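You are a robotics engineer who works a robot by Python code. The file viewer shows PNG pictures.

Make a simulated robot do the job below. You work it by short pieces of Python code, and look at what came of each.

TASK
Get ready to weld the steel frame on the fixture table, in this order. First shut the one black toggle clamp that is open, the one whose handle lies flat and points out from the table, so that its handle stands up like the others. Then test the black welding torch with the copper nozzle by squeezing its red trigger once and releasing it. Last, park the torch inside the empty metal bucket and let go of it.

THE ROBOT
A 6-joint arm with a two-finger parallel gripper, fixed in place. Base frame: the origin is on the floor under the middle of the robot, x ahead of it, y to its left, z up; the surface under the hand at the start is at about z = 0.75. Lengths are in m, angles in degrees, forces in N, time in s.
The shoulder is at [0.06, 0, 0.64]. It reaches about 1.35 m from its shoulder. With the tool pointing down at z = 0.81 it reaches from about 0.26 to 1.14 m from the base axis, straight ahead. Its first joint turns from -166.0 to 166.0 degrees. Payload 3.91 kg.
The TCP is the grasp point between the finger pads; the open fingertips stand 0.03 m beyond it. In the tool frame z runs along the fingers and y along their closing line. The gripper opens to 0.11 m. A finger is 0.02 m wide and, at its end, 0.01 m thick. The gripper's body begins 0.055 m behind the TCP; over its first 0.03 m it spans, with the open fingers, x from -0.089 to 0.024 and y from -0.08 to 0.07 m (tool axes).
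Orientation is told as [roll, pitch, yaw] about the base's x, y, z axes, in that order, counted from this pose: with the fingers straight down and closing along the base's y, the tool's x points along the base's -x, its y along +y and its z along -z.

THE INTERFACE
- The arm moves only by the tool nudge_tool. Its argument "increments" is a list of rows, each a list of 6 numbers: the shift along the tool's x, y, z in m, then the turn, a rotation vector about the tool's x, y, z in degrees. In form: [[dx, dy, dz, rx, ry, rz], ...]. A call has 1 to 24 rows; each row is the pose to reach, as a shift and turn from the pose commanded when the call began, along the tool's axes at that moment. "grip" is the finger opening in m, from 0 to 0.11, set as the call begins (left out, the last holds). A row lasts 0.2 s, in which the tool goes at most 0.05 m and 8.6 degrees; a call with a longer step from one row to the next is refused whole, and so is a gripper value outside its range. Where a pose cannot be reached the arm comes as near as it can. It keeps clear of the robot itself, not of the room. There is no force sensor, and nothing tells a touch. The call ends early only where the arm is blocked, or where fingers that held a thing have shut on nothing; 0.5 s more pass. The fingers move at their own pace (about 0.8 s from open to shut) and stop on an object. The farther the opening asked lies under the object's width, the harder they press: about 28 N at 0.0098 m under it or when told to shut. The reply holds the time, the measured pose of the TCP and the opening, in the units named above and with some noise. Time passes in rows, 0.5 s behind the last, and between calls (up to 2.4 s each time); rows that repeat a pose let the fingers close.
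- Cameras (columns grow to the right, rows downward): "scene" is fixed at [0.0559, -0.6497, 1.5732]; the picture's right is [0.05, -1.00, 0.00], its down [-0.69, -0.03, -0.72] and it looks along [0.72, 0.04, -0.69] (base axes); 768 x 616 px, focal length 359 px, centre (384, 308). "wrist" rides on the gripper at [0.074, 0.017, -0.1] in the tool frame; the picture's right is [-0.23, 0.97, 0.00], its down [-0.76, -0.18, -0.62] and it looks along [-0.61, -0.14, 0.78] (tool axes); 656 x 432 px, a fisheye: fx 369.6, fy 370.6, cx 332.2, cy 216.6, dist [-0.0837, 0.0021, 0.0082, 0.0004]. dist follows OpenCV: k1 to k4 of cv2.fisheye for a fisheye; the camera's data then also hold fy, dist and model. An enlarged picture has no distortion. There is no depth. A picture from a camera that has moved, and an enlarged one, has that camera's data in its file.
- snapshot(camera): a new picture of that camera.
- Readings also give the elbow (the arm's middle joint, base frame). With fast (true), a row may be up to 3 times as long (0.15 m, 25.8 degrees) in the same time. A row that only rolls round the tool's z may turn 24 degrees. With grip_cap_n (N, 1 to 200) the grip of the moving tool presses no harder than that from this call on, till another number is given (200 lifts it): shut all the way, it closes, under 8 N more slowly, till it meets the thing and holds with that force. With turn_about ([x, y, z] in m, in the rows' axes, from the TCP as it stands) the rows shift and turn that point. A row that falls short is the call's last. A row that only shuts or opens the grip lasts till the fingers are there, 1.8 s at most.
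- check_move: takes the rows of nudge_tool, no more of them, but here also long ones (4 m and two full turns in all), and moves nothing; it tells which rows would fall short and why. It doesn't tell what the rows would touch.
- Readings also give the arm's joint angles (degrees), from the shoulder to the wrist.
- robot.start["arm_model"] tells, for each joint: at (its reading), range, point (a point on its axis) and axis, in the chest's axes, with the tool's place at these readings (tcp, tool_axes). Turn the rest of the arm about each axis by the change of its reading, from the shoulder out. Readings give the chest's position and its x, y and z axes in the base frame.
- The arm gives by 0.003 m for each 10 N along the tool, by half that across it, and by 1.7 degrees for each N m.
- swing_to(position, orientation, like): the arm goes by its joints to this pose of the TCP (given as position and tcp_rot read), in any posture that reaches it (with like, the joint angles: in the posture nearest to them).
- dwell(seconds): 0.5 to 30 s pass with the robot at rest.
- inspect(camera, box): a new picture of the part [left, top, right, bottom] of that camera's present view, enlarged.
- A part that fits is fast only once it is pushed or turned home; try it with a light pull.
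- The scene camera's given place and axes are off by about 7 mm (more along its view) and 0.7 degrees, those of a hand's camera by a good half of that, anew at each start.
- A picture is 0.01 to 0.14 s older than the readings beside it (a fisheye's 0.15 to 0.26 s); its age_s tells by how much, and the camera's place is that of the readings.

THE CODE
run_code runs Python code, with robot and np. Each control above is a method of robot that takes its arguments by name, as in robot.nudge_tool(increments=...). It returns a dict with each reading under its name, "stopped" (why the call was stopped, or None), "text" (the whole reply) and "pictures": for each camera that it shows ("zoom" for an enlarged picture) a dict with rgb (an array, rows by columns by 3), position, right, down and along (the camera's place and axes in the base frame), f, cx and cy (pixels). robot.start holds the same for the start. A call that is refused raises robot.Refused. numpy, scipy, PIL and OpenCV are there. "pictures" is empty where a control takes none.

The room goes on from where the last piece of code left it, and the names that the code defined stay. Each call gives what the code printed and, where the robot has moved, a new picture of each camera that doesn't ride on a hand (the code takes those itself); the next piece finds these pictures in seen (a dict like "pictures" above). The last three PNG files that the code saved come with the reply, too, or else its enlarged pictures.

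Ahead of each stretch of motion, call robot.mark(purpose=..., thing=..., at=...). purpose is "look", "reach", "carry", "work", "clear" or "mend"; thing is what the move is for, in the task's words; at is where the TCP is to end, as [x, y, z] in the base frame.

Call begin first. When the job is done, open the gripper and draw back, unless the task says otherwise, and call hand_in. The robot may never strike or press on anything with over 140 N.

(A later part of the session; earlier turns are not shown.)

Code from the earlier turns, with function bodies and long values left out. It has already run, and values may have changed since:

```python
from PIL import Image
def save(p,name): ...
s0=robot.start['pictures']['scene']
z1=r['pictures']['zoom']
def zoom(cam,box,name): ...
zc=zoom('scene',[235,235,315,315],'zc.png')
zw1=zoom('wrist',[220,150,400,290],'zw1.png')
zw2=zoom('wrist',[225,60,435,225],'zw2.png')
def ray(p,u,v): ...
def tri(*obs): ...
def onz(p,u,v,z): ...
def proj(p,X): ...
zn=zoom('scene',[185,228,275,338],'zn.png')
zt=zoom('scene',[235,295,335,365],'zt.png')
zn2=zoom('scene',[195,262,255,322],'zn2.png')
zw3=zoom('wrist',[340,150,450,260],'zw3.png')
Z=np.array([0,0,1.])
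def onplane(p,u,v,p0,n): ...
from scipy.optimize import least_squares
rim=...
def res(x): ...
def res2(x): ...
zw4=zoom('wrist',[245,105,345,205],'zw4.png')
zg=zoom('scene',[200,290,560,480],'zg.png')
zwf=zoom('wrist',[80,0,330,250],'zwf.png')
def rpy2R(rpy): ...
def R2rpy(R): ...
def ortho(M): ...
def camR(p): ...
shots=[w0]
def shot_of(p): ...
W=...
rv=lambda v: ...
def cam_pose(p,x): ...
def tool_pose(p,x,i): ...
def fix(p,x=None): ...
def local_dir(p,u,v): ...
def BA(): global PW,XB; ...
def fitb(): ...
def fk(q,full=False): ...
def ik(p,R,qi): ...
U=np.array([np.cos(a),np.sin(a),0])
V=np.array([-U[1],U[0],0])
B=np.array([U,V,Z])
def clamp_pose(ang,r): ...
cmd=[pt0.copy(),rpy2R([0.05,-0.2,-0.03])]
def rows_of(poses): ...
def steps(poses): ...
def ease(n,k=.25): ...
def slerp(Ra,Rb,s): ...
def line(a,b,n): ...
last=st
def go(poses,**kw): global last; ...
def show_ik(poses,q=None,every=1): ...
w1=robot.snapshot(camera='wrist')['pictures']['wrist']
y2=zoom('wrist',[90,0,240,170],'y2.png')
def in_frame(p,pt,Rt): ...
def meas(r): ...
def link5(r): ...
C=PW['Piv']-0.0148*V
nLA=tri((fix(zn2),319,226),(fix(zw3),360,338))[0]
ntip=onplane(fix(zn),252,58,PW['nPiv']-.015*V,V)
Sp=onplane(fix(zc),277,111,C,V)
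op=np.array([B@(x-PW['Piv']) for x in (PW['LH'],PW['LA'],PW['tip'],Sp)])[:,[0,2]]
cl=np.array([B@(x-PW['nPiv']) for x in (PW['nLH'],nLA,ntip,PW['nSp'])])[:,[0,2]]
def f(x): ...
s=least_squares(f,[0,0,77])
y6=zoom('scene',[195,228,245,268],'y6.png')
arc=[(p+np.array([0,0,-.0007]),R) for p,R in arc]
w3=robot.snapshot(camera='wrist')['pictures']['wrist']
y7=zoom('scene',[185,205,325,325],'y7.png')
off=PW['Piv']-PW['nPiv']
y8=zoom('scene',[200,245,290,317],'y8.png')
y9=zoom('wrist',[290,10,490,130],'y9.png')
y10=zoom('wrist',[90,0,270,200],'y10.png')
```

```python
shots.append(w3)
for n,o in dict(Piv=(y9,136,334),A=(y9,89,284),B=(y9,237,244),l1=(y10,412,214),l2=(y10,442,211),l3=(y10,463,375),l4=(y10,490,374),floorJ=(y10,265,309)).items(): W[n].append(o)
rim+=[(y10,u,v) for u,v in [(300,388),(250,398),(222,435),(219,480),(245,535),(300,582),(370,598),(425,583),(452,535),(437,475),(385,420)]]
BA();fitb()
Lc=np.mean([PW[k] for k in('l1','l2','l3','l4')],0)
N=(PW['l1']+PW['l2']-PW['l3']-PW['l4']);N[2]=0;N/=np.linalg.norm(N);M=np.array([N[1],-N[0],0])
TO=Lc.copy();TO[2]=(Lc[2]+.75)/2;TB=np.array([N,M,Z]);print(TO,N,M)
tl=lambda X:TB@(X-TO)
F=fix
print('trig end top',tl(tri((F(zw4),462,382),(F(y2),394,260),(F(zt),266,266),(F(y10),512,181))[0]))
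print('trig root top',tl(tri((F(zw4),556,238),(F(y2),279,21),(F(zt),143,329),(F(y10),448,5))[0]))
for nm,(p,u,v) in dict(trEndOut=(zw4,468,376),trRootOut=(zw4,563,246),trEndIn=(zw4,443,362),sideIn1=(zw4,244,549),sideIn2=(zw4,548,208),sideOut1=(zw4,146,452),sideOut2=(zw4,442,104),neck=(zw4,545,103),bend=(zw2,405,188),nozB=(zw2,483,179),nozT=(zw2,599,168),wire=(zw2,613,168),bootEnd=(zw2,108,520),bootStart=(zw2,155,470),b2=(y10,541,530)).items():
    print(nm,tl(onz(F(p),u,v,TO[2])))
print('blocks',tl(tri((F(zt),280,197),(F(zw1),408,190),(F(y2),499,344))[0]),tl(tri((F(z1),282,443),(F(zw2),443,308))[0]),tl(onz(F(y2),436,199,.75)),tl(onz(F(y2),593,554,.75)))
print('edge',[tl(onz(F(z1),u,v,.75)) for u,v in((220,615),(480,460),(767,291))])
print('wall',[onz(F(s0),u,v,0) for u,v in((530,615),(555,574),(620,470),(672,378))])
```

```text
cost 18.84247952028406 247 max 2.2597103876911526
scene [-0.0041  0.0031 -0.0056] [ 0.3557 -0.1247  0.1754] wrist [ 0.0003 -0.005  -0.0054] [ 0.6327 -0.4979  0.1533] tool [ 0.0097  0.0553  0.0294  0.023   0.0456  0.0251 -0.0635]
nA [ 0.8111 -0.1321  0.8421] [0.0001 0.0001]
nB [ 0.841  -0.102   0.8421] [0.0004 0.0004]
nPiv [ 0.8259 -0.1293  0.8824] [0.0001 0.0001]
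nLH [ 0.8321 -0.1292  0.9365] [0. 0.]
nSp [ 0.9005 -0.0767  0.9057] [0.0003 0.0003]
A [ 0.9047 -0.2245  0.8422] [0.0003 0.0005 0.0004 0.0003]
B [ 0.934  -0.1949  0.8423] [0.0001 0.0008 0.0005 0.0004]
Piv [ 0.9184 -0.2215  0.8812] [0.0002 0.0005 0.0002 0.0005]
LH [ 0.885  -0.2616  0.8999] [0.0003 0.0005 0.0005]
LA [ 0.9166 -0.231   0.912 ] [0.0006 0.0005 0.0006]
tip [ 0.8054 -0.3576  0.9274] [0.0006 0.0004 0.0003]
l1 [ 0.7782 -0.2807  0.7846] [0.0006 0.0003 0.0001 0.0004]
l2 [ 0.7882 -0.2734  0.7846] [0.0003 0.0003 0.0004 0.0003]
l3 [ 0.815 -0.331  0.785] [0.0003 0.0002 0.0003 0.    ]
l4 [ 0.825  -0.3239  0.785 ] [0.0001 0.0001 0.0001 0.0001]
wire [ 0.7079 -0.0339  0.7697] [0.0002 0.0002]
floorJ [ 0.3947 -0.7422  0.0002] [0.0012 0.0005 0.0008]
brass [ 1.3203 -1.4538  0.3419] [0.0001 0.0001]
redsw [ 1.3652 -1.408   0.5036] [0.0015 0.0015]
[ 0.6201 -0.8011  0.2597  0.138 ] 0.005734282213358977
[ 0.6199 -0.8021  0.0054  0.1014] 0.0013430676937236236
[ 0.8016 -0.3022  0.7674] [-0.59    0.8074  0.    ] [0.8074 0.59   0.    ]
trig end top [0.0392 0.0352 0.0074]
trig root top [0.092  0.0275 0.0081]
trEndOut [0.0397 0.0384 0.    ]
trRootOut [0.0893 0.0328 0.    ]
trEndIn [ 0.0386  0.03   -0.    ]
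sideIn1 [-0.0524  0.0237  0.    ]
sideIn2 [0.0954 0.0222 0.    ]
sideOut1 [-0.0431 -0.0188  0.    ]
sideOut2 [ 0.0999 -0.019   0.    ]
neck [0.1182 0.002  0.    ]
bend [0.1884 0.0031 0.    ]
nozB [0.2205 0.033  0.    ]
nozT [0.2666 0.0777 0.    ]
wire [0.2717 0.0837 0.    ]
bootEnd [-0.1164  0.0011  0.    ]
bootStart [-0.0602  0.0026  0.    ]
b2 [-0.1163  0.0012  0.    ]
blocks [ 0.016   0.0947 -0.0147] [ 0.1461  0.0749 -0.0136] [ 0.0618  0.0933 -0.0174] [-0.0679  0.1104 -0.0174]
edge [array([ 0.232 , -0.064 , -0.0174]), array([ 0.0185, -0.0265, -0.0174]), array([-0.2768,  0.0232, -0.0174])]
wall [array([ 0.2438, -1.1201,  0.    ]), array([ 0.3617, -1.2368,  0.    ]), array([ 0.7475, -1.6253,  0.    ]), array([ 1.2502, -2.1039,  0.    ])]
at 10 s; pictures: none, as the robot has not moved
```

```python
robot.mark(purpose='clear',thing='handle of the black toggle clamp',at=list(map(float,cmd[0]+[0,0,.08])))
r5=go([tuple(cmd)],grip=0.076)
y11=zoom('scene',[200,245,290,317],'y11.png')
def torch_pose(n,m,th=28,low=.7555):
    # n: where the finger's centre line crosses the torch's mid-plane
    t=np.radians(th);z=-Z*np.cos(t)+N*np.sin(t);y=M;x=np.cross(y,z)
    h=low+.03*np.cos(t)+.01*np.sin(t)
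    return TO+n*N+m*M-z*(h-TO[2])/np.cos(t),np.array([x,y,z]).T
def boxpts(x,y,z,d=.01):
    g=[np.linspace(a,b,max(2,int((b-a)/d)+1)) for a,b in (x,y,z)];return np.array(np.meshgrid(*g)).reshape(3,-1).T
def toolparts(w):
    h=w/2
    return dict(fing=np.vstack([boxpts((-.01,.01),(h,h+.011),(0,.03),.005),boxpts((-.01,.01),(-h-.011,-h),(0,.03),.005),boxpts((-.012,.012),(h,h+.02),(-.055,0),.005),boxpts((-.012,.012),(-h-.02,-h),(-.055,0),.005)]),
      body=np.vstack([boxpts((-.025,.025),(-.065,.065),(-.105,-.055)),boxpts((-.065,-.025),(-.04,.04),(-.1,-.055)),boxpts((-.05,.05),(-.055,.055),(-.26,-.105))]),
      copper=boxpts((-.115,-.05),(-.105,0),(-.158,-.078)),cam=boxpts((.045,.105),(-.012,.05),(-.135,-.08)))
def sd_box(Pn,c,Bx,hs):
    q=np.abs((Pn-c)@Bx.T)-hs;return np.linalg.norm(np.maximum(q,0),axis=1)+np.minimum(q.max(1),0)
C=PW['Piv']-.015*V;Cn=PW['nPiv']-.015*V
obst={'h':(C+[0,0,.085],B,[.013,.013,.1]),'hn':(Cn+[0,0,.085],B,[.013,.013,.1]),'b':(np.r_[(C+.008*U)[:2],.793],B,[.052,.046,.043]),'bn':(np.r_[(Cn+.008*U)[:2],.793],B,[.052,.046,.043]),
      'torch':(TO+.025*N+.0015*M,TB,[.082,.021,.017]),'trig':(TO+.065*N+.029*M,TB,[.028,.008,.008]),'boot':(TO-.13*N,TB,[.075,.016,.016])}
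def clearance(poses,w):
    out={}
    for p,R in poses:
        for k,pts in toolparts(w).items():
            X=pts@R.T+p
            for o,(c,Bx,hs) in obst.items(): out[k,o]=min(out.get((k,o),9),sd_box(X,c,Bx,np.array(hs)).min())
    return {k:round(float(v),4) for k,v in out.items() if v<.04}
from scipy.interpolate import BSpline
def bspl(ctrl,n,k=.25):
    ctrl=np.array(ctrl);m=len(ctrl);d=min(3,m-1);kn=np.r_[[0]*d,np.linspace(0,1,m-d+1),[1]*d]
    X=BSpline(kn,ctrl,d)(np.linspace(0,1,400));L=np.r_[0,np.cumsum(np.linalg.norm(np.diff(X,axis=0),axis=1))];s=ease(n,k)
    return np.array([np.interp(s*L[-1],L,X[:,j]) for j in range(3)]).T,s
def sm(s,a,b):
    t=np.clip((s-a)/(b-a),0,1);return t*t*(3-2*t)
sq=torch_pose(.052,.007)
pre2=(sq[0]-.065*sq[1][:,2],sq[1])
p0=cmd[0]
X,s=bspl([p0,p0+.06*Z,p0+.10*Z-.005*U,p0+.10*Z-.13*U,pre2[0]+.12*Z-.05*N,pre2[0]],18)
path=[(x,slerp(cmd[1],sq[1],sm(t,.15,1))) for x,t in zip(X,s)]
print(steps(path).max(0));print(clearance(path,.076));print(clearance(line(pre2,sq,5),.076));show_ik(path+[sq],every=3)
```

```text
time_s: 11.2
position: [0.9353, -0.2279, 1.034]
tcp_rot: [-2.1, 0.0, -44.5]
gripper_width: 0.0759
joint angles: [14.2, 34.1, 0.0, 46.0, -1.8, 100.7, 29.9]
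elbow: [0.4171, -0.0918, 1.1031]
joints allow a turn about the tool's z of: [130.0, -190.0]
chest position: [0.063, 0.0, 0.6397]
chest axes: [[1.0, 0.0001, -0.0055], [0.0, 1.0, 0.0011], [0.0055, -0.0011, 1.0]]
stopped None err [ 0.0004 -0.0005 -0.0009] [0.1 0.  0. ]
y11.png (616, 768, 3) {'position': array([ 0.0559, -0.6497,  1.5732]), 'right': array([ 0.0499, -0.9988,  0.    ]), 'down': array([-0.6891, -0.0344, -0.7238]), 'along': array([ 0.7229,  0.0361, -0.69  ]), 'f': 3063.2, 'cx': 1570.1, 'cy': 538.4, 'age_s': 0.118}
[0.0342 3.8457]
{('fing', 'h'): 0.0167, ('fing', 'b'): 0.0306, ('fing', 'torch'): 0.0307, ('body', 'h'): 0.0273}
{('fing', 'b'): 0.0285, ('fing', 'bn'): 0.0238, ('fing', 'torch'): 0.0115, ('fing', 'trig'): 0.008, ('body', 'b'): 0.0215, ('body', 'bn'): 0.0279, ('body', 'torch'): 0.0203, ('body', 'boot'): 0.0253, ('copper', 'torch'): 0.034, ('copper', 'boot'): 0.0182}
[ 0.9349 -0.2274  1.0387] [ 14.  35.   0.  45.  -2. 101.  30.] 0.0
[ 0.9326 -0.2298  1.0955] [ 14.  38.   0.  32.  -2. 110.  30.] 0.0
[ 0.8746 -0.2885  1.1209] [ 20.  35.   0.  35.   0. 114.  26.] 0.0
[ 0.839  -0.3196  1.0333] [ 24.  31.   0.  52.   6. 109.  27.] 0.0
[ 0.8201 -0.3124  0.933 ] [ 25.  31.   0.  64.  11. 106.  28.] 0.0
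[ 0.804  -0.2936  0.8582] [ 25.  30.   0.  74.  13. 100.  28.] 0.0
[ 0.7826 -0.2644  0.7867] [24. 29.  0. 84. 14. 92. 28.] 0.0
at 11 s; pictures: scene, y11.png
```

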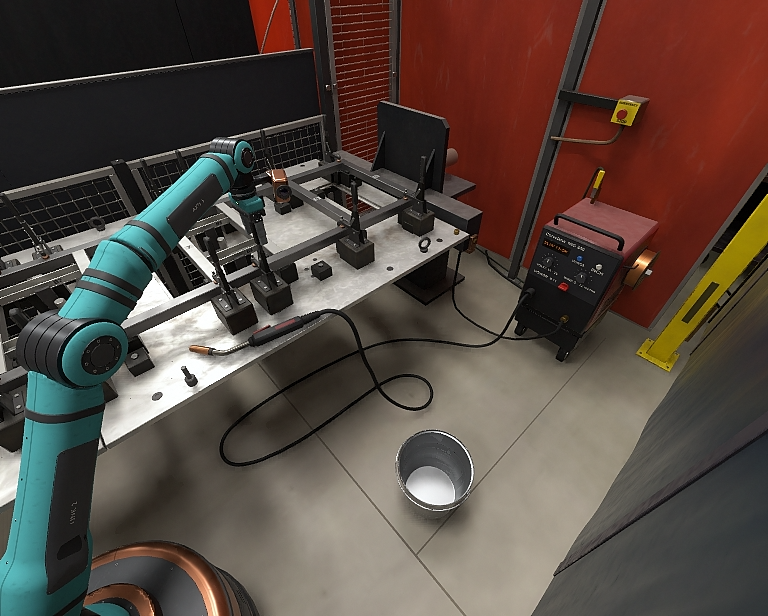

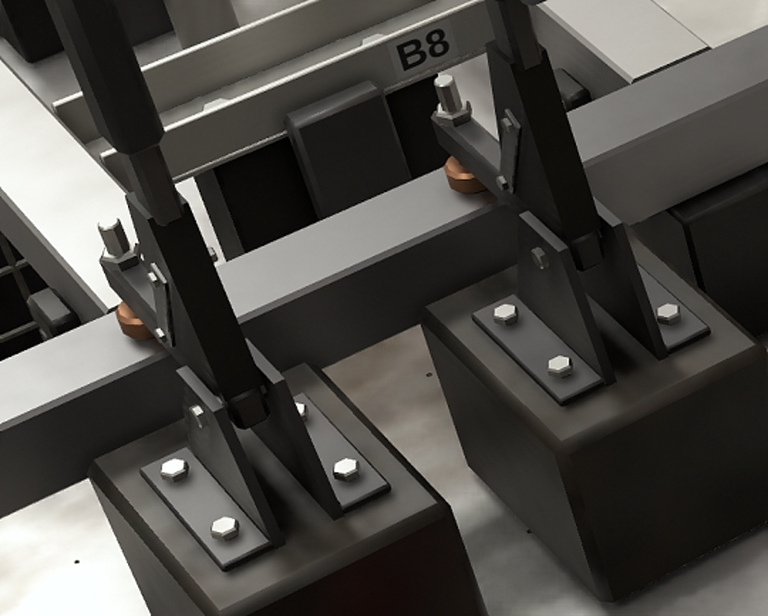

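```python
X,s=bspl([p0,p0-.04*V+.025*Z,p0-.062*V+.04*Z-.025*U,p0-.05*V+.035*Z-.125*U,pre2[0]+.09*Z-.045*N,pre2[0]],17)
path=[(x,slerp(cmd[1],sq[1],sm(t,.05,1))) for x,t in zip(X,s)]
Xd,sd=bspl([p0,p0-.04*V+.025*Z,p0-.062*V+.04*Z-.025*U,p0-.05*V+.035*Z-.125*U,pre2[0]+.09*Z-.045*N,pre2[0]],60)
print(steps(path).max(0));print(clearance([(x,slerp(cmd[1],sq[1],sm(t,.05,1))) for x,t in zip(Xd,sd)],.076));show_ik(path+[sq],every=2)
print(robot.check_move(increments=rows_of(path+[sq]))['text'])
```

```text
[0.0307 3.6606]
{('fing', 'h'): 0.0166, ('fing', 'b'): 0.0306, ('fing', 'torch'): 0.0307, ('body', 'h'): 0.0237}
[ 0.9371 -0.2296  1.0368] [ 14.  35.   0.  44.  -2. 101.  30.] 0.0
[ 0.9524 -0.2487  1.0521] [ 15.  40.   0.  35.  -2. 106.  29.] 0.0
[ 0.9451 -0.2959  1.0709] [ 18.  45.   0.  23.  -0. 115.  27.] 0.0012
[ 0.8992 -0.3299  1.0548] [ 22.  40.   0.  35.   3. 113.  26.] 0.0
[ 0.8627 -0.3344  1.0064] [ 24.  35.   0.  49.   6. 109.  27.] 0.0
[ 0.8372 -0.3246  0.9515] [ 25.  33.   0.  59.  10. 107.  28.] 0.0
[ 0.8169 -0.3084  0.8961] [ 25.  31.   0.  68.  12. 104.  29.] 0.0
[ 0.8045 -0.2942  0.857 ] [ 25.  31.   0.  74.  13. 100.  28.] 0.0
[ 0.8006 -0.289   0.8441] [25. 30.  0. 76. 13. 99. 28.] 0.0
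[ 0.7826 -0.2644  0.7867] [24. 29.  0. 84. 14. 92. 28.] 0.0
every row is in reach
at 11 s; pictures: scene
```

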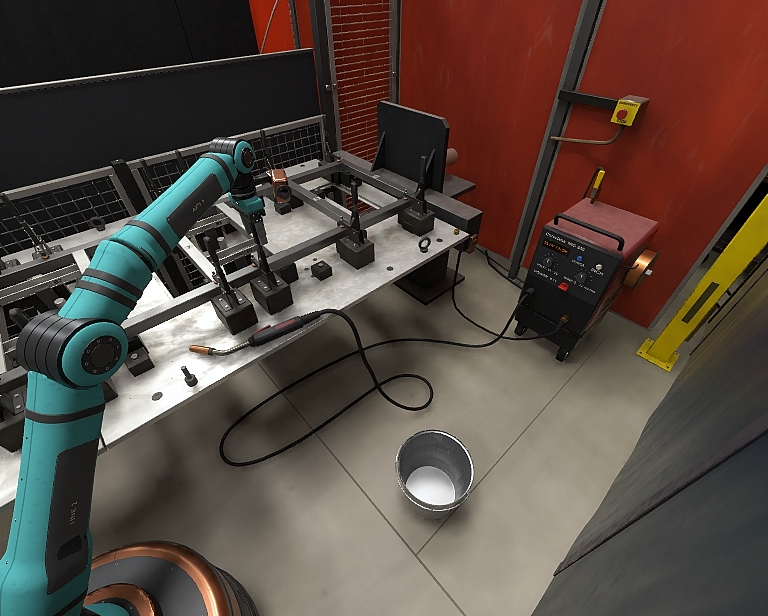

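```python
ctrl=[p0,p0-.035*V+.015*Z,p0-.058*V+.025*Z-.02*U,p0-.045*V+.025*Z-.125*U,pre2[0]+.09*Z-.04*N,pre2[0]]
mk=lambda n:[(x,slerp(cmd[1],sq[1],sm(t,.3,1.0))) for x,t in zip(*bspl(ctrl,n))]
path=mk(16);cl_=clearance(mk(60),.076)
print(steps(path).max(0),cl_);show_ik(path,every=2)
assert min(cl_.values())>.013
robot.mark(purpose='reach',thing='red trigger of the black welding torch',at=list(map(float,sq[0])))
r6=go(path)
w4=robot.snapshot(camera='wrist')['pictures']['wrist'];save(w4,'w4.png')
y12=zoom('wrist',[240,40,460,260],'y12.png')
y13=zoom('scene',[180,225,360,369],'y13.png')
for n in ['l1','l2','l3','l4']: print(n,proj(fix(y12),PW[n]))
```

```text
[0.0309 5.2531] {('fing', 'h'): 0.0166, ('fing', 'b'): 0.0306, ('fing', 'torch'): 0.0307, ('body', 'h'): 0.0237}
[ 0.9374 -0.23    1.0364] [ 14.  35.   0.  44.  -2. 101.  30.] 0.0
[ 0.954  -0.2529  1.0484] [ 15.  40.   0.  35.  -2. 106.  29.] 0.0
[ 0.9335 -0.3019  1.0582] [ 19.  40.   0.  34.  -2. 107.  25.] 0.0
[ 0.8855 -0.3292  1.0349] [ 22.  33.   0.  48.  -1. 101.  23.] 0.0
[ 0.8508 -0.3285  0.9844] [ 23.  31.   0.  58.   3. 101.  25.] 0.0
[ 0.8268 -0.3162  0.9288] [ 25.  31.   0.  65.   9. 102.  27.] 0.0
[ 0.8094 -0.3     0.8759] [ 25.  31.   0.  71.  13. 102.  28.] 0.0
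[ 0.8015 -0.2903  0.8476] [25. 30.  0. 75. 13. 99. 28.] 0.0
[ 0.8006 -0.289   0.8441] [25. 30.  0. 76. 13. 99. 28.] 0.0
time_s: 14.8
position: [0.8015, -0.2893, 0.8436]
tcp_rot: [-0.2, 28.0, -53.8]
gripper_width: 0.0759
joint angles: [24.7, 29.6, 0.0, 75.9, 13.3, 98.8, 28.2]
elbow: [0.3642, -0.1394, 1.1311]
joints allow a turn about the tool's z of: [140.0, -200.0]
chest position: [0.0627, -0.0005, 0.6398]
chest axes: [[1.0, 0.0, -0.005], [0.0, 1.0, 0.0018], [0.005, -0.0018, 1.0]]
stopped None err [ 0.0009 -0.0003 -0.0005] [ 0.2214 -0.0001 -0.0403]
y12.png (656, 656, 3) {'position': array([ 0.8038, -0.2637,  0.9668]), 'right': array([ 0.9039,  0.4143, -0.1068]), 'down': array([ 0.4275, -0.8833,  0.1925]), 'along': array([-0.0145, -0.2196, -0.9754]), 'f': 946.1, 'cx': 270.0, 'cy': 535.0, 'age_s': 0.236}
y13.png (616, 768, 3) {'position': array([ 0.0559, -0.6497,  1.5732]), 'right': array([ 0.0499, -0.9988,  0.    ]), 'down': array([-0.6891, -0.0344, -0.7238]), 'along': array([ 0.7229,  0.0361, -0.69  ]), 'f': 1531.6, 'cx': 870.4, 'cy': 354.9, 'age_s': 0.125}
l1 [248.2714 367.5998]
l2 [309.7744 354.7906]
l3 [310.4353 667.56  ]
l4 [369.3407 658.9422]
at 15 s; pictures: scene, w4.png, y12.png, y13.png
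```

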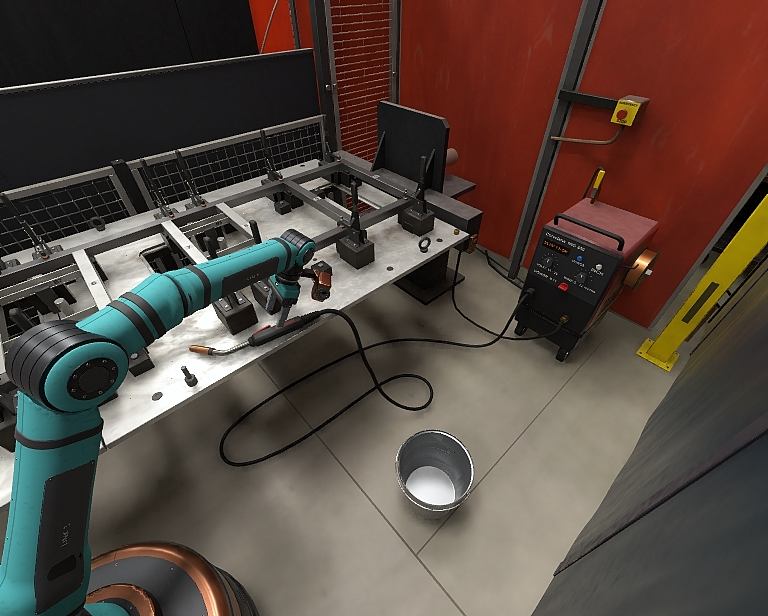

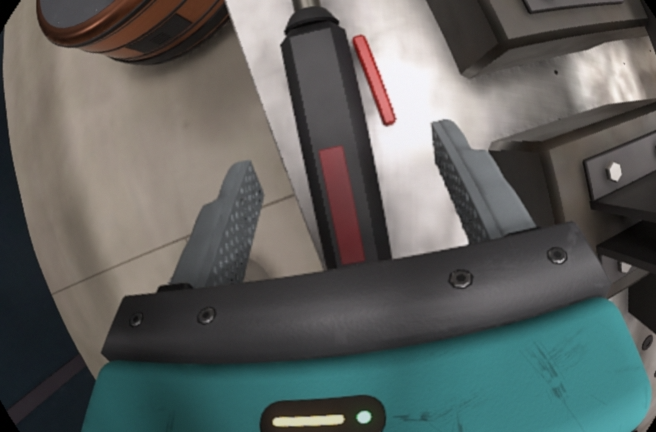

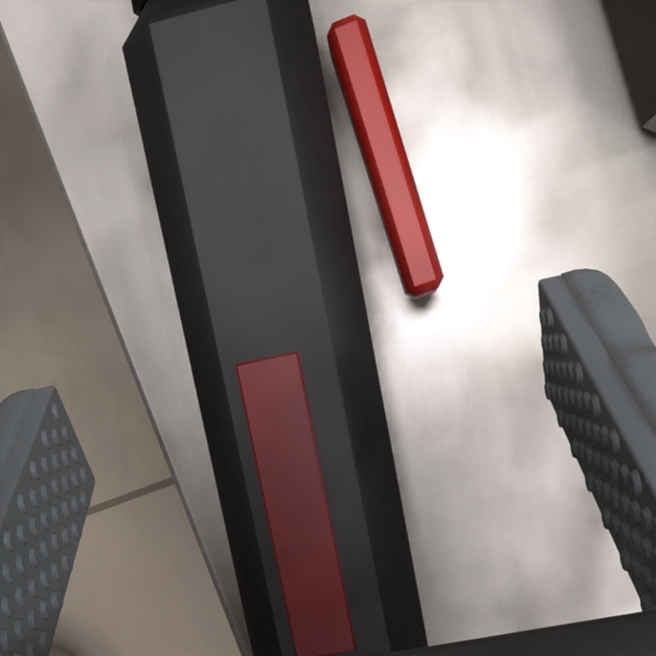

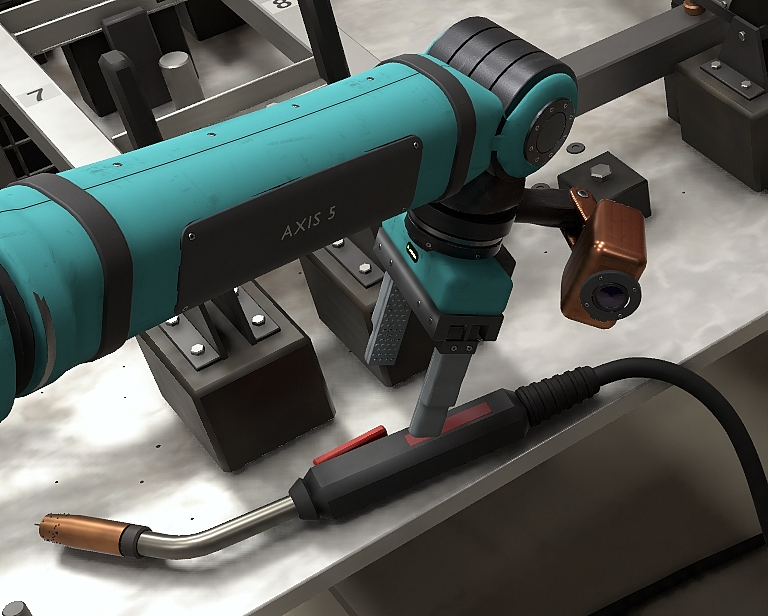

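```python
shots.append(w4)
for n,o in dict(l1=(y12,236,365),l2=(y12,299,352),A=(w4,615,171.5)).items(): W[n].append(o)
BA();fitb()
for nm,(p,u,v,z) in dict(l1=(y12,236,365,.785),l2=(y12,299,352,.785),trEndOut=(y12,443,284,.769),trEndIn=(y12,405,290,.769),trEnd=(y12,424,297,.769),trRootOut=(y12,365,20,.769),trRootIn=(y12,328,30,.769),in1=(y12,320,60,.775),in2=(y12,427,640,.775),out1=(y12,124,50,.775),out2=(y12,250,650,.775)).items():
    print(nm,tl(onz(F(p),u,v,z)))
print(tl(PW['l1']),tl(PW['l2']))
print('tcp',tl(np.array(last['position'])),tl(cmd[0]))
```

```text
cost 23.851702183057853 262 max 2.561742053415867
scene [-0.0025  0.0014 -0.0088] [ 0.2125 -0.1445  0.1598] wrist [ 0.0007 -0.0048 -0.0073] [ 0.7173 -0.5589  0.106 ] tool [ 0.0098  0.0556  0.0285  0.0231  0.0459  0.0253 -0.0651]
nA [ 0.8099 -0.1322  0.8417] [0.0001 0.0001]
nB [ 0.8399 -0.102   0.8416] [0.0004 0.0004]
nPiv [ 0.8248 -0.1294  0.8822] [0.0001 0.0001]
nLH [ 0.8312 -0.1293  0.9364] [0. 0.]
nSp [ 0.8995 -0.0767  0.9054] [0.0003 0.0003]
A [ 0.9035 -0.2248  0.8416] [0.     0.0004 0.0006 0.0003 0.0008]
B [ 0.9332 -0.1949  0.8418] [0.     0.0007 0.0005 0.0004]
Piv [ 0.9176 -0.2217  0.8808] [0.0002 0.0005 0.0001 0.0005]
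LH [ 0.884  -0.262   0.8998] [0.0003 0.0005 0.0005]
LA [ 0.9156 -0.2313  0.9118] [0.0005 0.0005 0.0006]
tip [ 0.8044 -0.3582  0.9275] [0.0006 0.0004 0.0003]
l1 [ 0.7764 -0.2813  0.7846] [0.0006 0.0001 0.0003 0.0003 0.0002]
l2 [ 0.7867 -0.2739  0.7843] [0.0003 0.0002 0.0003 0.0001 0.0001]
l3 [ 0.8134 -0.3317  0.7848] [0.0004 0.0002 0.0004 0.0001]
l4 [ 0.8235 -0.3246  0.7848] [0.0001 0.0002 0.0001 0.0002]
wire [ 0.7062 -0.0338  0.7695] [0.0002 0.0002]
floorJ [ 0.3902 -0.744   0.0002] [0.0013 0.0007 0.0009]
brass [ 1.3174 -1.4555  0.3416] [0.0001 0.0001]
redsw [ 1.3629 -1.4098  0.503 ] [0.0014 0.0014]
[ 0.6168 -0.8029  0.2594  0.1383] 0.005818672748050924
[ 0.6156 -0.8037  0.0058  0.1016] 0.001382475115116591
l1 [ 0.0317 -0.008   0.0176]
l2 [0.0316 0.0048 0.0176]
trEndOut [0.0395 0.0355 0.0016]
trEndIn [0.04   0.0277 0.0016]
trEnd [0.0377 0.0312 0.0016]
trRootOut [0.0931 0.0293 0.0016]
trRootIn [0.093  0.0217 0.0016]
in1 [0.0861 0.0191 0.0076]
in2 [-0.0335  0.019   0.0076]
out1 [ 0.0972 -0.0187  0.0076]
out2 [-0.0292 -0.0195  0.0076]
[ 0.0317 -0.008   0.0172] [0.0316 0.0047 0.0169]
tcp [0.0105 0.0076 0.0762] [0.0112 0.007  0.0767]
at 15 s; pictures: none, as the robot has not moved
```

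```python
sq=torch_pose(.054,.005,low=.7555)
r7=go(line(cmd,sq,5))
w5=robot.snapshot(camera='wrist')['pictures']['wrist'];save(w5,'w5.png')
y14=zoom('scene',[220,285,340,381],'y14.png')
```

```text
time_s: 16.3
position: [0.7782, -0.2644, 0.7877]
tcp_rot: [-0.1, 27.9, -53.8]
gripper_width: 0.0759
joint angles: [23.8, 28.1, 0.0, 84.5, 13.5, 91.7, 27.4]
elbow: [0.351, -0.1299, 1.1435]
joints allow a turn about the tool's z of: [140.0, -200.0]
chest position: [0.0626, -0.0004, 0.6398]
chest axes: [[1.0, 0.0, -0.0048], [0.0, 1.0, 0.0017], [0.0048, -0.0017, 1.0]]
stopped None err [-0.0016 -0.0004  0.001 ] [ 0.1214 -0.1    -0.0402]
y14.png (616, 768, 3) {'position': array([ 0.0559, -0.6497,  1.5732]), 'right': array([ 0.0499, -0.9988,  0.    ]), 'down': array([-0.6891, -0.0344, -0.7238]), 'along': array([ 0.7229,  0.0361, -0.69  ]), 'f': 2297.4, 'cx': 1049.6, 'cy': 148.0, 'age_s': 0.095}
at 16 s; pictures: scene, w5.png, y14.png
```

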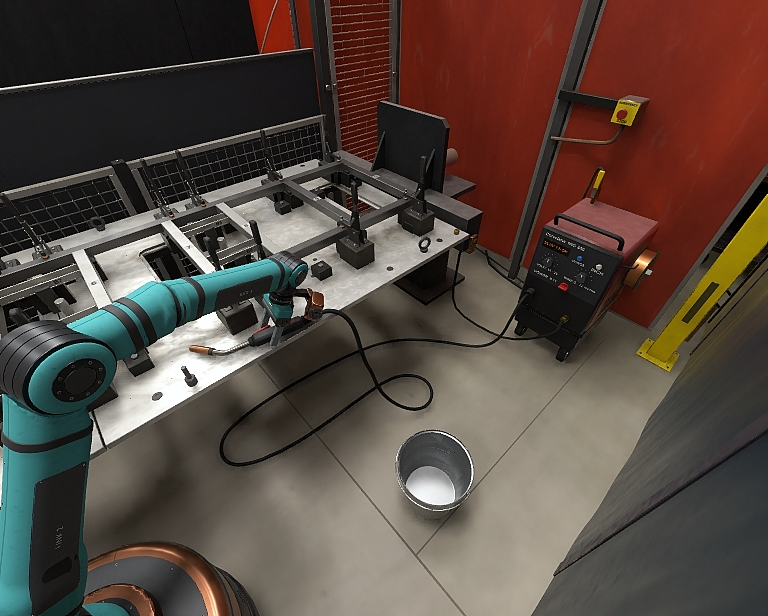

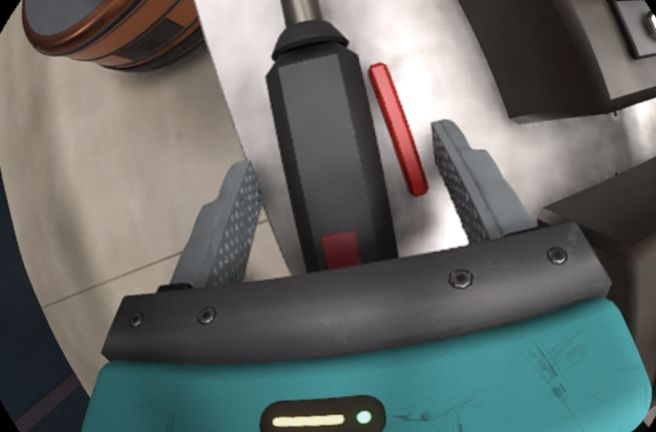

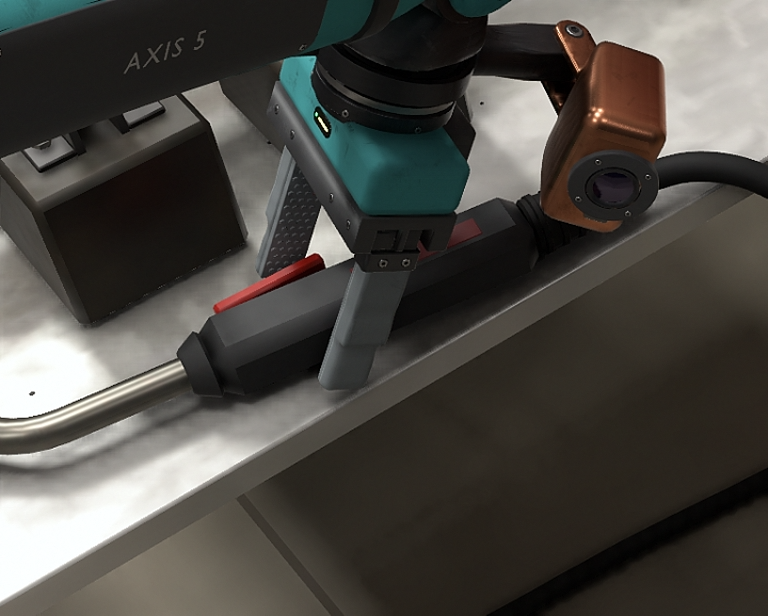

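```python
y15=zoom('wrist',[250,40,480,270],'y15.png')
robot.mark(purpose='work',thing='squeeze and release the red trigger of the welding torch',at=list(map(float,sq[0])))
r8=go([tuple(cmd)],grip=0.0)
y16=zoom('wrist',[250,40,480,270],'y16.png')
y17=zoom('scene',[525,225,625,305],'y17.png')
r9=go([tuple(cmd)],grip=0.078)
y18=zoom('wrist',[250,40,480,270],'y18.png')
y19=zoom('scene',[525,225,625,305],'y19.png')
y20=zoom('scene',[160,270,360,400],'y20.png')
Image.fromarray(np.hstack([y15['rgb'],y16['rgb'],y18['rgb']])).save('cmpA.png')
Image.fromarray(np.hstack([y17['rgb'],y19['rgb']])).save('cmpB.png')
```

```text
y15.png (656, 656, 3) {'position': array([ 0.7828, -0.2385,  0.9103]), 'right': array([ 0.9041,  0.4139, -0.1058]), 'down': array([ 0.427 , -0.8832,  0.194 ]), 'along': array([-0.0132, -0.2205, -0.9753]), 'f': 892.0, 'cx': 225.4, 'cy': 514.5, 'age_s': 0.239}
time_s: 17.3
position: [0.7782, -0.2644, 0.7873]
tcp_rot: [-0.2, 28.0, -53.9]
gripper_width: 0.0466
joint angles: [23.8, 28.1, 0.0, 84.6, 13.6, 91.7, 27.4]
elbow: [0.351, -0.1299, 1.1435]
joints allow a turn about the tool's z of: [140.0, -200.0]
chest position: [0.0627, -0.0005, 0.6398]
chest axes: [[1.0, 0.0, -0.005], [0.0, 1.0, 0.0018], [0.005, -0.0018, 1.0]]
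stopped None err [-0.0016 -0.0004  0.0006] [0.1745 0.0001 0.048 ]
y16.png (656, 656, 3) {'position': array([ 0.7829, -0.2385,  0.91  ]), 'right': array([ 0.9047,  0.4127, -0.1059]), 'down': array([ 0.4258, -0.884 ,  0.1931]), 'along': array([-0.014 , -0.2198, -0.9754]), 'f': 892.0, 'cx': 225.4, 'cy': 514.5, 'age_s': 0.258}
y17.png (616, 768, 3) {'position': array([ 0.0559, -0.6497,  1.5732]), 'right': array([ 0.0499, -0.9988,  0.    ]), 'down': array([-0.6891, -0.0344, -0.7238]), 'along': array([ 0.7229,  0.0361, -0.69  ]), 'f': 2756.9, 'cx': -1082.9, 'cy': 638.2, 'age_s': 0.08}
time_s: 18.2
position: [0.7786, -0.2639, 0.7874]
tcp_rot: [-0.1, 28.2, -53.9]
gripper_width: 0.0778
joint angles: [23.8, 28.2, 0.0, 84.5, 13.6, 91.8, 27.5]
elbow: [0.351, -0.1299, 1.1435]
joints allow a turn about the tool's z of: [140.0, -200.0]
chest position: [0.0626, -0.0004, 0.6398]
chest axes: [[1.0, 0.0, -0.0049], [0.0, 1.0, 0.0017], [0.0049, -0.0017, 1.0]]
stopped None err [-0.0012  0.0001  0.0007] [0.0744 0.2    0.0478]
y18.png (656, 656, 3) {'position': array([ 0.7839, -0.2389,  0.91  ]), 'right': array([ 0.9041,  0.4132, -0.1086]), 'down': array([ 0.4269, -0.8839,  0.1913]), 'along': array([-0.017 , -0.2193, -0.9755]), 'f': 892.0, 'cx': 225.4, 'cy': 514.5, 'age_s': 0.256}
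y19.png (616, 768, 3) {'position': array([ 0.0559, -0.6497,  1.5732]), 'right': array([ 0.0499, -0.9988,  0.    ]), 'down': array([-0.6891, -0.0344, -0.7238]), 'along': array([ 0.7229,  0.0361, -0.69  ]), 'f': 2756.9, 'cx': -1082.9, 'cy': 638.2, 'age_s': 0.079}
y20.png (616, 768, 3) {'position': array([ 0.0559, -0.6497,  1.5732]), 'right': array([ 0.0499, -0.9988,  0.    ]), 'down': array([-0.6891, -0.0344, -0.7238]), 'along': array([ 0.7229,  0.0361, -0.69  ]), 'f': 1378.4, 'cx': 860.2, 'cy': 204.3, 'age_s': 0.079}
at 18 s; pictures: scene, y20.png, cmpA.png, cmpB.png
```

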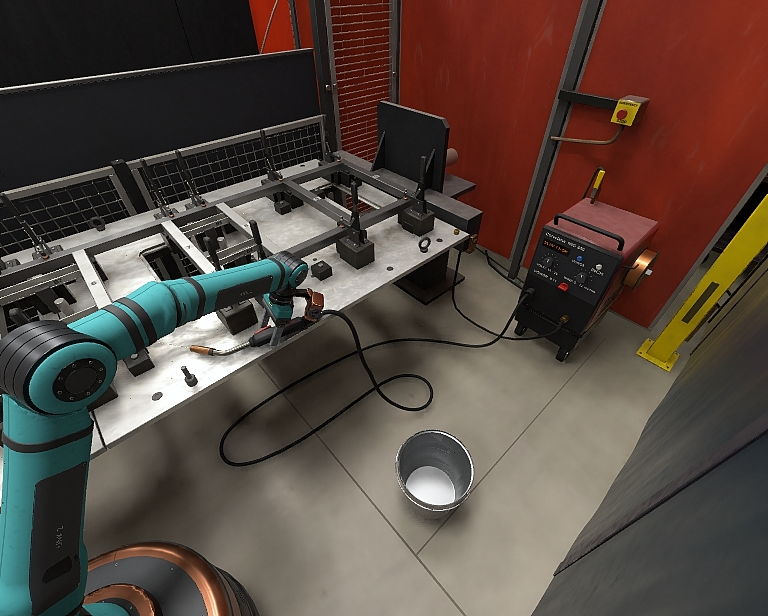

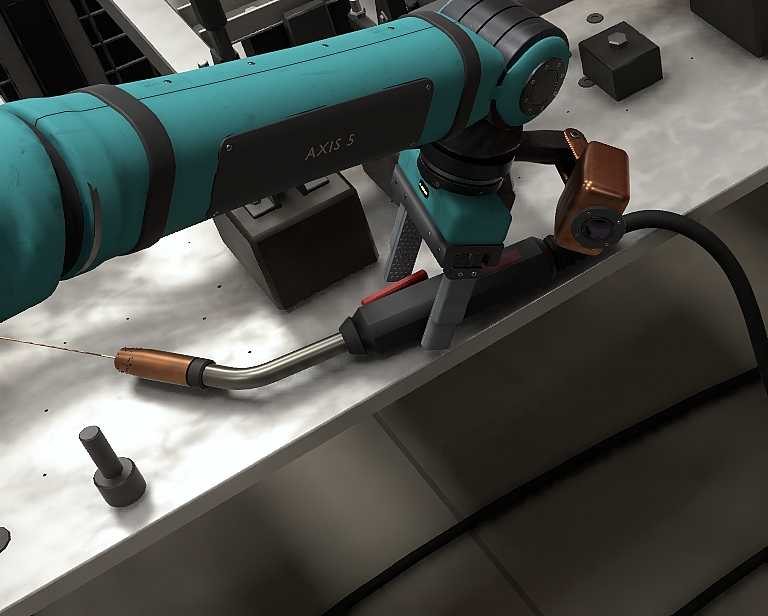

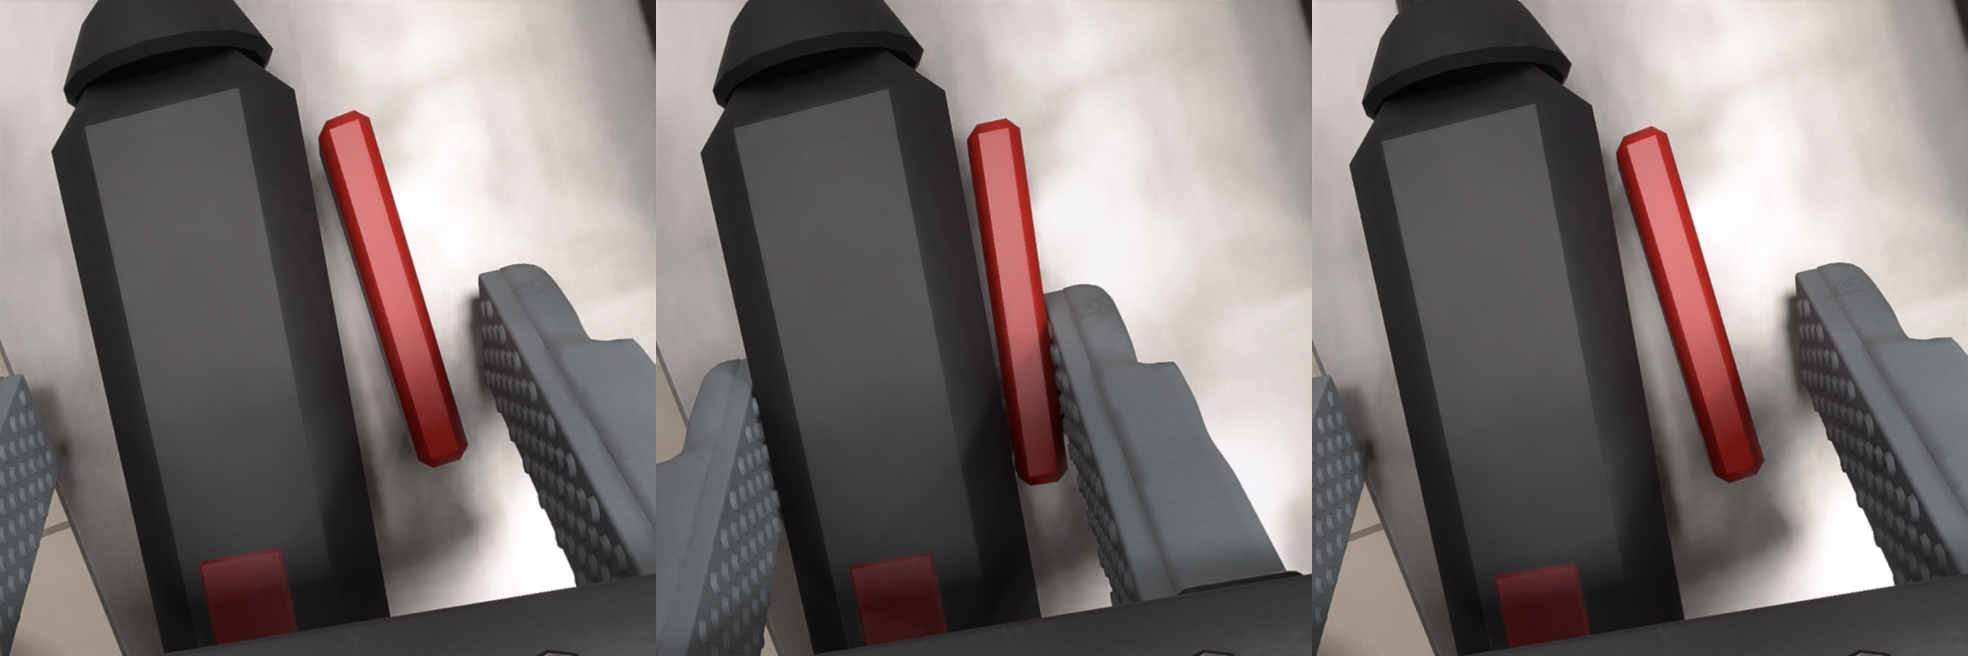

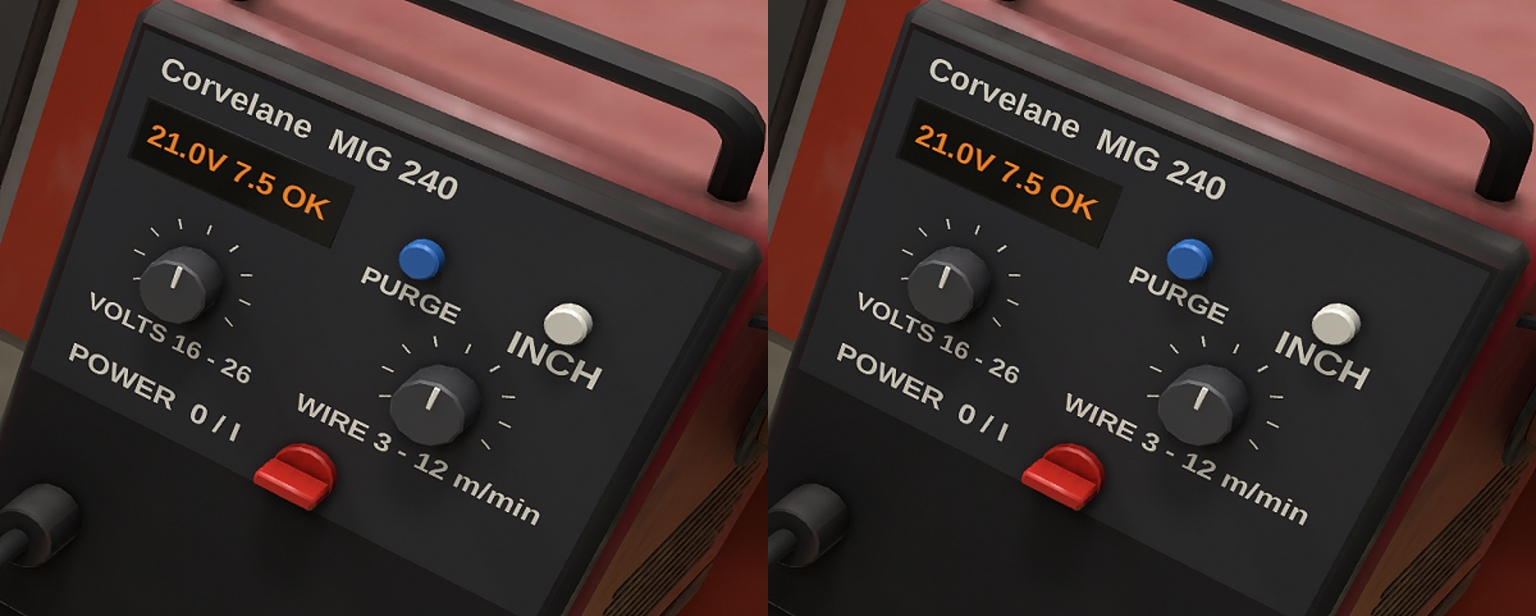

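```python
y21=zoom('scene',[115,305,245,395],'y21.png')
for nm,(p,u,v,z) in dict(l1=(y18,183,577,.785),l2=(y18,264,565,.785),trEndOut=(y18,452,462,.769),trEnd=(y18,428,482,.769),in1=(y18,280,105,.775),in2=(y18,372,618,.775),out1=(y18,38,165,.775),out2=(y18,146,650,.775),nozT=(y20,117,360,.7695),nozB=(y20,193,372,.7695),neck=(y20,345,337,.769)).items():
    print(nm,tl(onz(F(p),u,v,z)))
cab=[(400,337),(450,359),(488,345),(493,318),(470,293),(435,287),(380,310),(300,368),(200,435),(90,477),(45,440),(100,372),(200,305),(340,237),(440,212),(540,220),(600,224)]
print(np.array([onz(F(zg),u,v,.008) for u,v in cab]))
print('hang',tri((F(zg),450,359),(F(zwf),470,428)),tri((F(zg),450,359),(F(w1),32,335)))
```

```text
y21.png (616, 768, 3) {'position': array([ 0.0559, -0.6497,  1.5732]), 'right': array([ 0.0499, -0.9988,  0.    ]), 'down': array([-0.6891, -0.0344, -0.7238]), 'along': array([ 0.7229,  0.0361, -0.69  ]), 'f': 2120.7, 'cx': 1589.2, 'cy': 59.9, 'age_s': 0.079}
l1 [ 0.0297 -0.0104  0.0176]
l2 [0.0294 0.0022 0.0176]
trEndOut [0.0373 0.0339 0.0016]
trEnd [0.0348 0.0296 0.0016]
in1 [0.0958 0.0172 0.0076]
in2 [0.0153 0.0166 0.0076]
out1 [ 0.096  -0.0211  0.0076]
out2 [ 0.0162 -0.0216  0.0076]
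nozT [0.2676 0.0734 0.0021]
nozB [0.2221 0.0291 0.0021]
neck [0.1144 0.0005 0.0016]
[[ 1.045  -0.6096  0.008 ]
 [ 0.9924 -0.7269  0.008 ]
 [ 1.0333 -0.8156  0.008 ]
 [ 1.108  -0.8306  0.008 ]
 [ 1.178  -0.7772  0.008 ]
 [ 1.192  -0.6906  0.008 ]
 [ 1.1179 -0.5579  0.008 ]
 [ 0.9531 -0.3854  0.008 ]
 [ 0.7852 -0.1943  0.008 ]
 [ 0.6861  0.01    0.008 ]
 [ 0.7585  0.1319  0.008 ]
 [ 0.9214  0.0674  0.008 ]
 [ 1.1115 -0.1177  0.008 ]
 [ 1.3409 -0.4382  0.008 ]
 [ 1.4411 -0.7018  0.008 ]
 [ 1.4249 -0.9712  0.008 ]
 [ 1.4182 -1.1306  0.008 ]]
hang (array([ 0.9751, -0.7226,  0.0252]), array([0.0068, 0.0068])) (array([ 1.0411, -0.7198, -0.0982]), array([0.0178, 0.0178]))
at 18 s; pictures: y21.png
```

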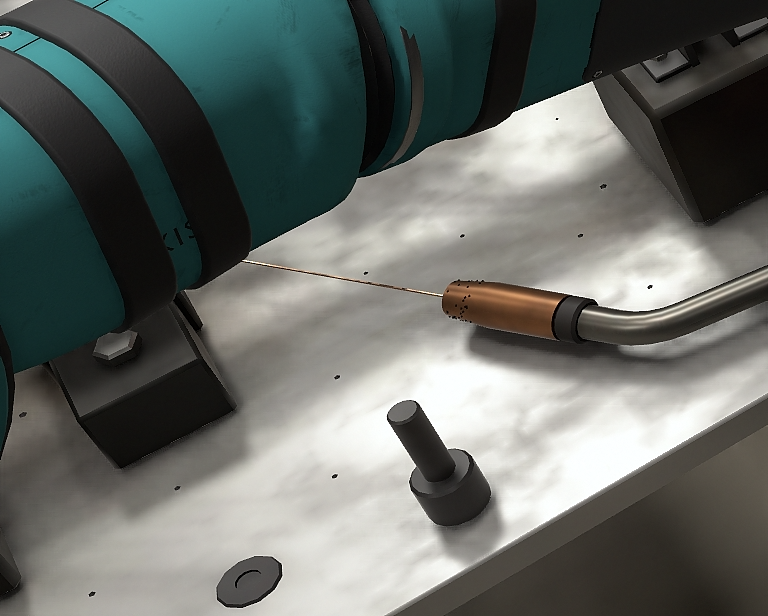

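```python
ss=ease(5,.3)
path=[torch_pose(.054+(.011-.054)*s,.005+(-.0012-.005)*sm(s,.5,1),low=.7555-.001*s) for s in ss]
print(clearance(path,.078))
robot.mark(purpose='reach',thing='handle of the black welding torch, behind its trigger',at=list(map(float,path[-1][0])))
r10=go(path)
r11=go([tuple(cmd)],grip=0.0)
w6=robot.snapshot(camera='wrist')['pictures']['wrist'];save(w6,'w6.png')
y22=zoom('scene',[160,270,360,400],'y22.png')
```

```text
{('fing', 'b'): 0.0295, ('fing', 'bn'): 0.0253, ('fing', 'torch'): 0.0145, ('fing', 'trig'): 0.0058, ('body', 'b'): 0.0236, ('body', 'bn'): 0.0305, ('body', 'torch'): 0.02, ('body', 'boot'): 0.0203, ('copper', 'torch'): 0.0348, ('copper', 'boot'): 0.0172}
time_s: 19.6
position: [0.7985, -0.3013, 0.7859]
tcp_rot: [-0.1, 28.2, -53.9]
gripper_width: 0.0778
joint angles: [25.6, 31.4, 0.0, 79.2, 12.9, 94.2, 26.3]
elbow: [0.3741, -0.1514, 1.1238]
joints allow a turn about the tool's z of: [140.0, -190.0]
chest position: [0.0621, -0.0013, 0.6394]
chest axes: [[1.0, 0.0001, -0.0051], [-0.0001, 1.0, 0.002], [0.0051, -0.002, 1.0]]
stopped None err [-0.0014  0.0006  0.0002] [0.0744 0.2    0.0478]
time_s: 20.5
position: [0.7986, -0.3013, 0.7857]
tcp_rot: [-0.1, 28.2, -54.0]
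gripper_width: 0.038
joint angles: [25.6, 31.5, 0.0, 79.2, 13.0, 94.2, 26.4]
elbow: [0.3751, -0.1505, 1.1198]
joints allow a turn about the tool's z of: [140.0, -190.0]
chest position: [0.0621, -0.0013, 0.6394]
chest axes: [[1.0, -0.0001, -0.0051], [0.0001, 1.0, 0.002], [0.0051, -0.002, 1.0]]
stopped None err [-0.0013  0.0006  0.    ] [0.0273 0.2001 0.136 ]
y22.png (616, 768, 3) {'position': array([ 0.0559, -0.6497,  1.5732]), 'right': array([ 0.0499, -0.9988,  0.    ]), 'down': array([-0.6891, -0.0344, -0.7238]), 'along': array([ 0.7229,  0.0361, -0.69  ]), 'f': 1378.4, 'cx': 860.2, 'cy': 204.3, 'age_s': 0.087}
at 21 s; pictures: scene, w6.png, y22.png
```

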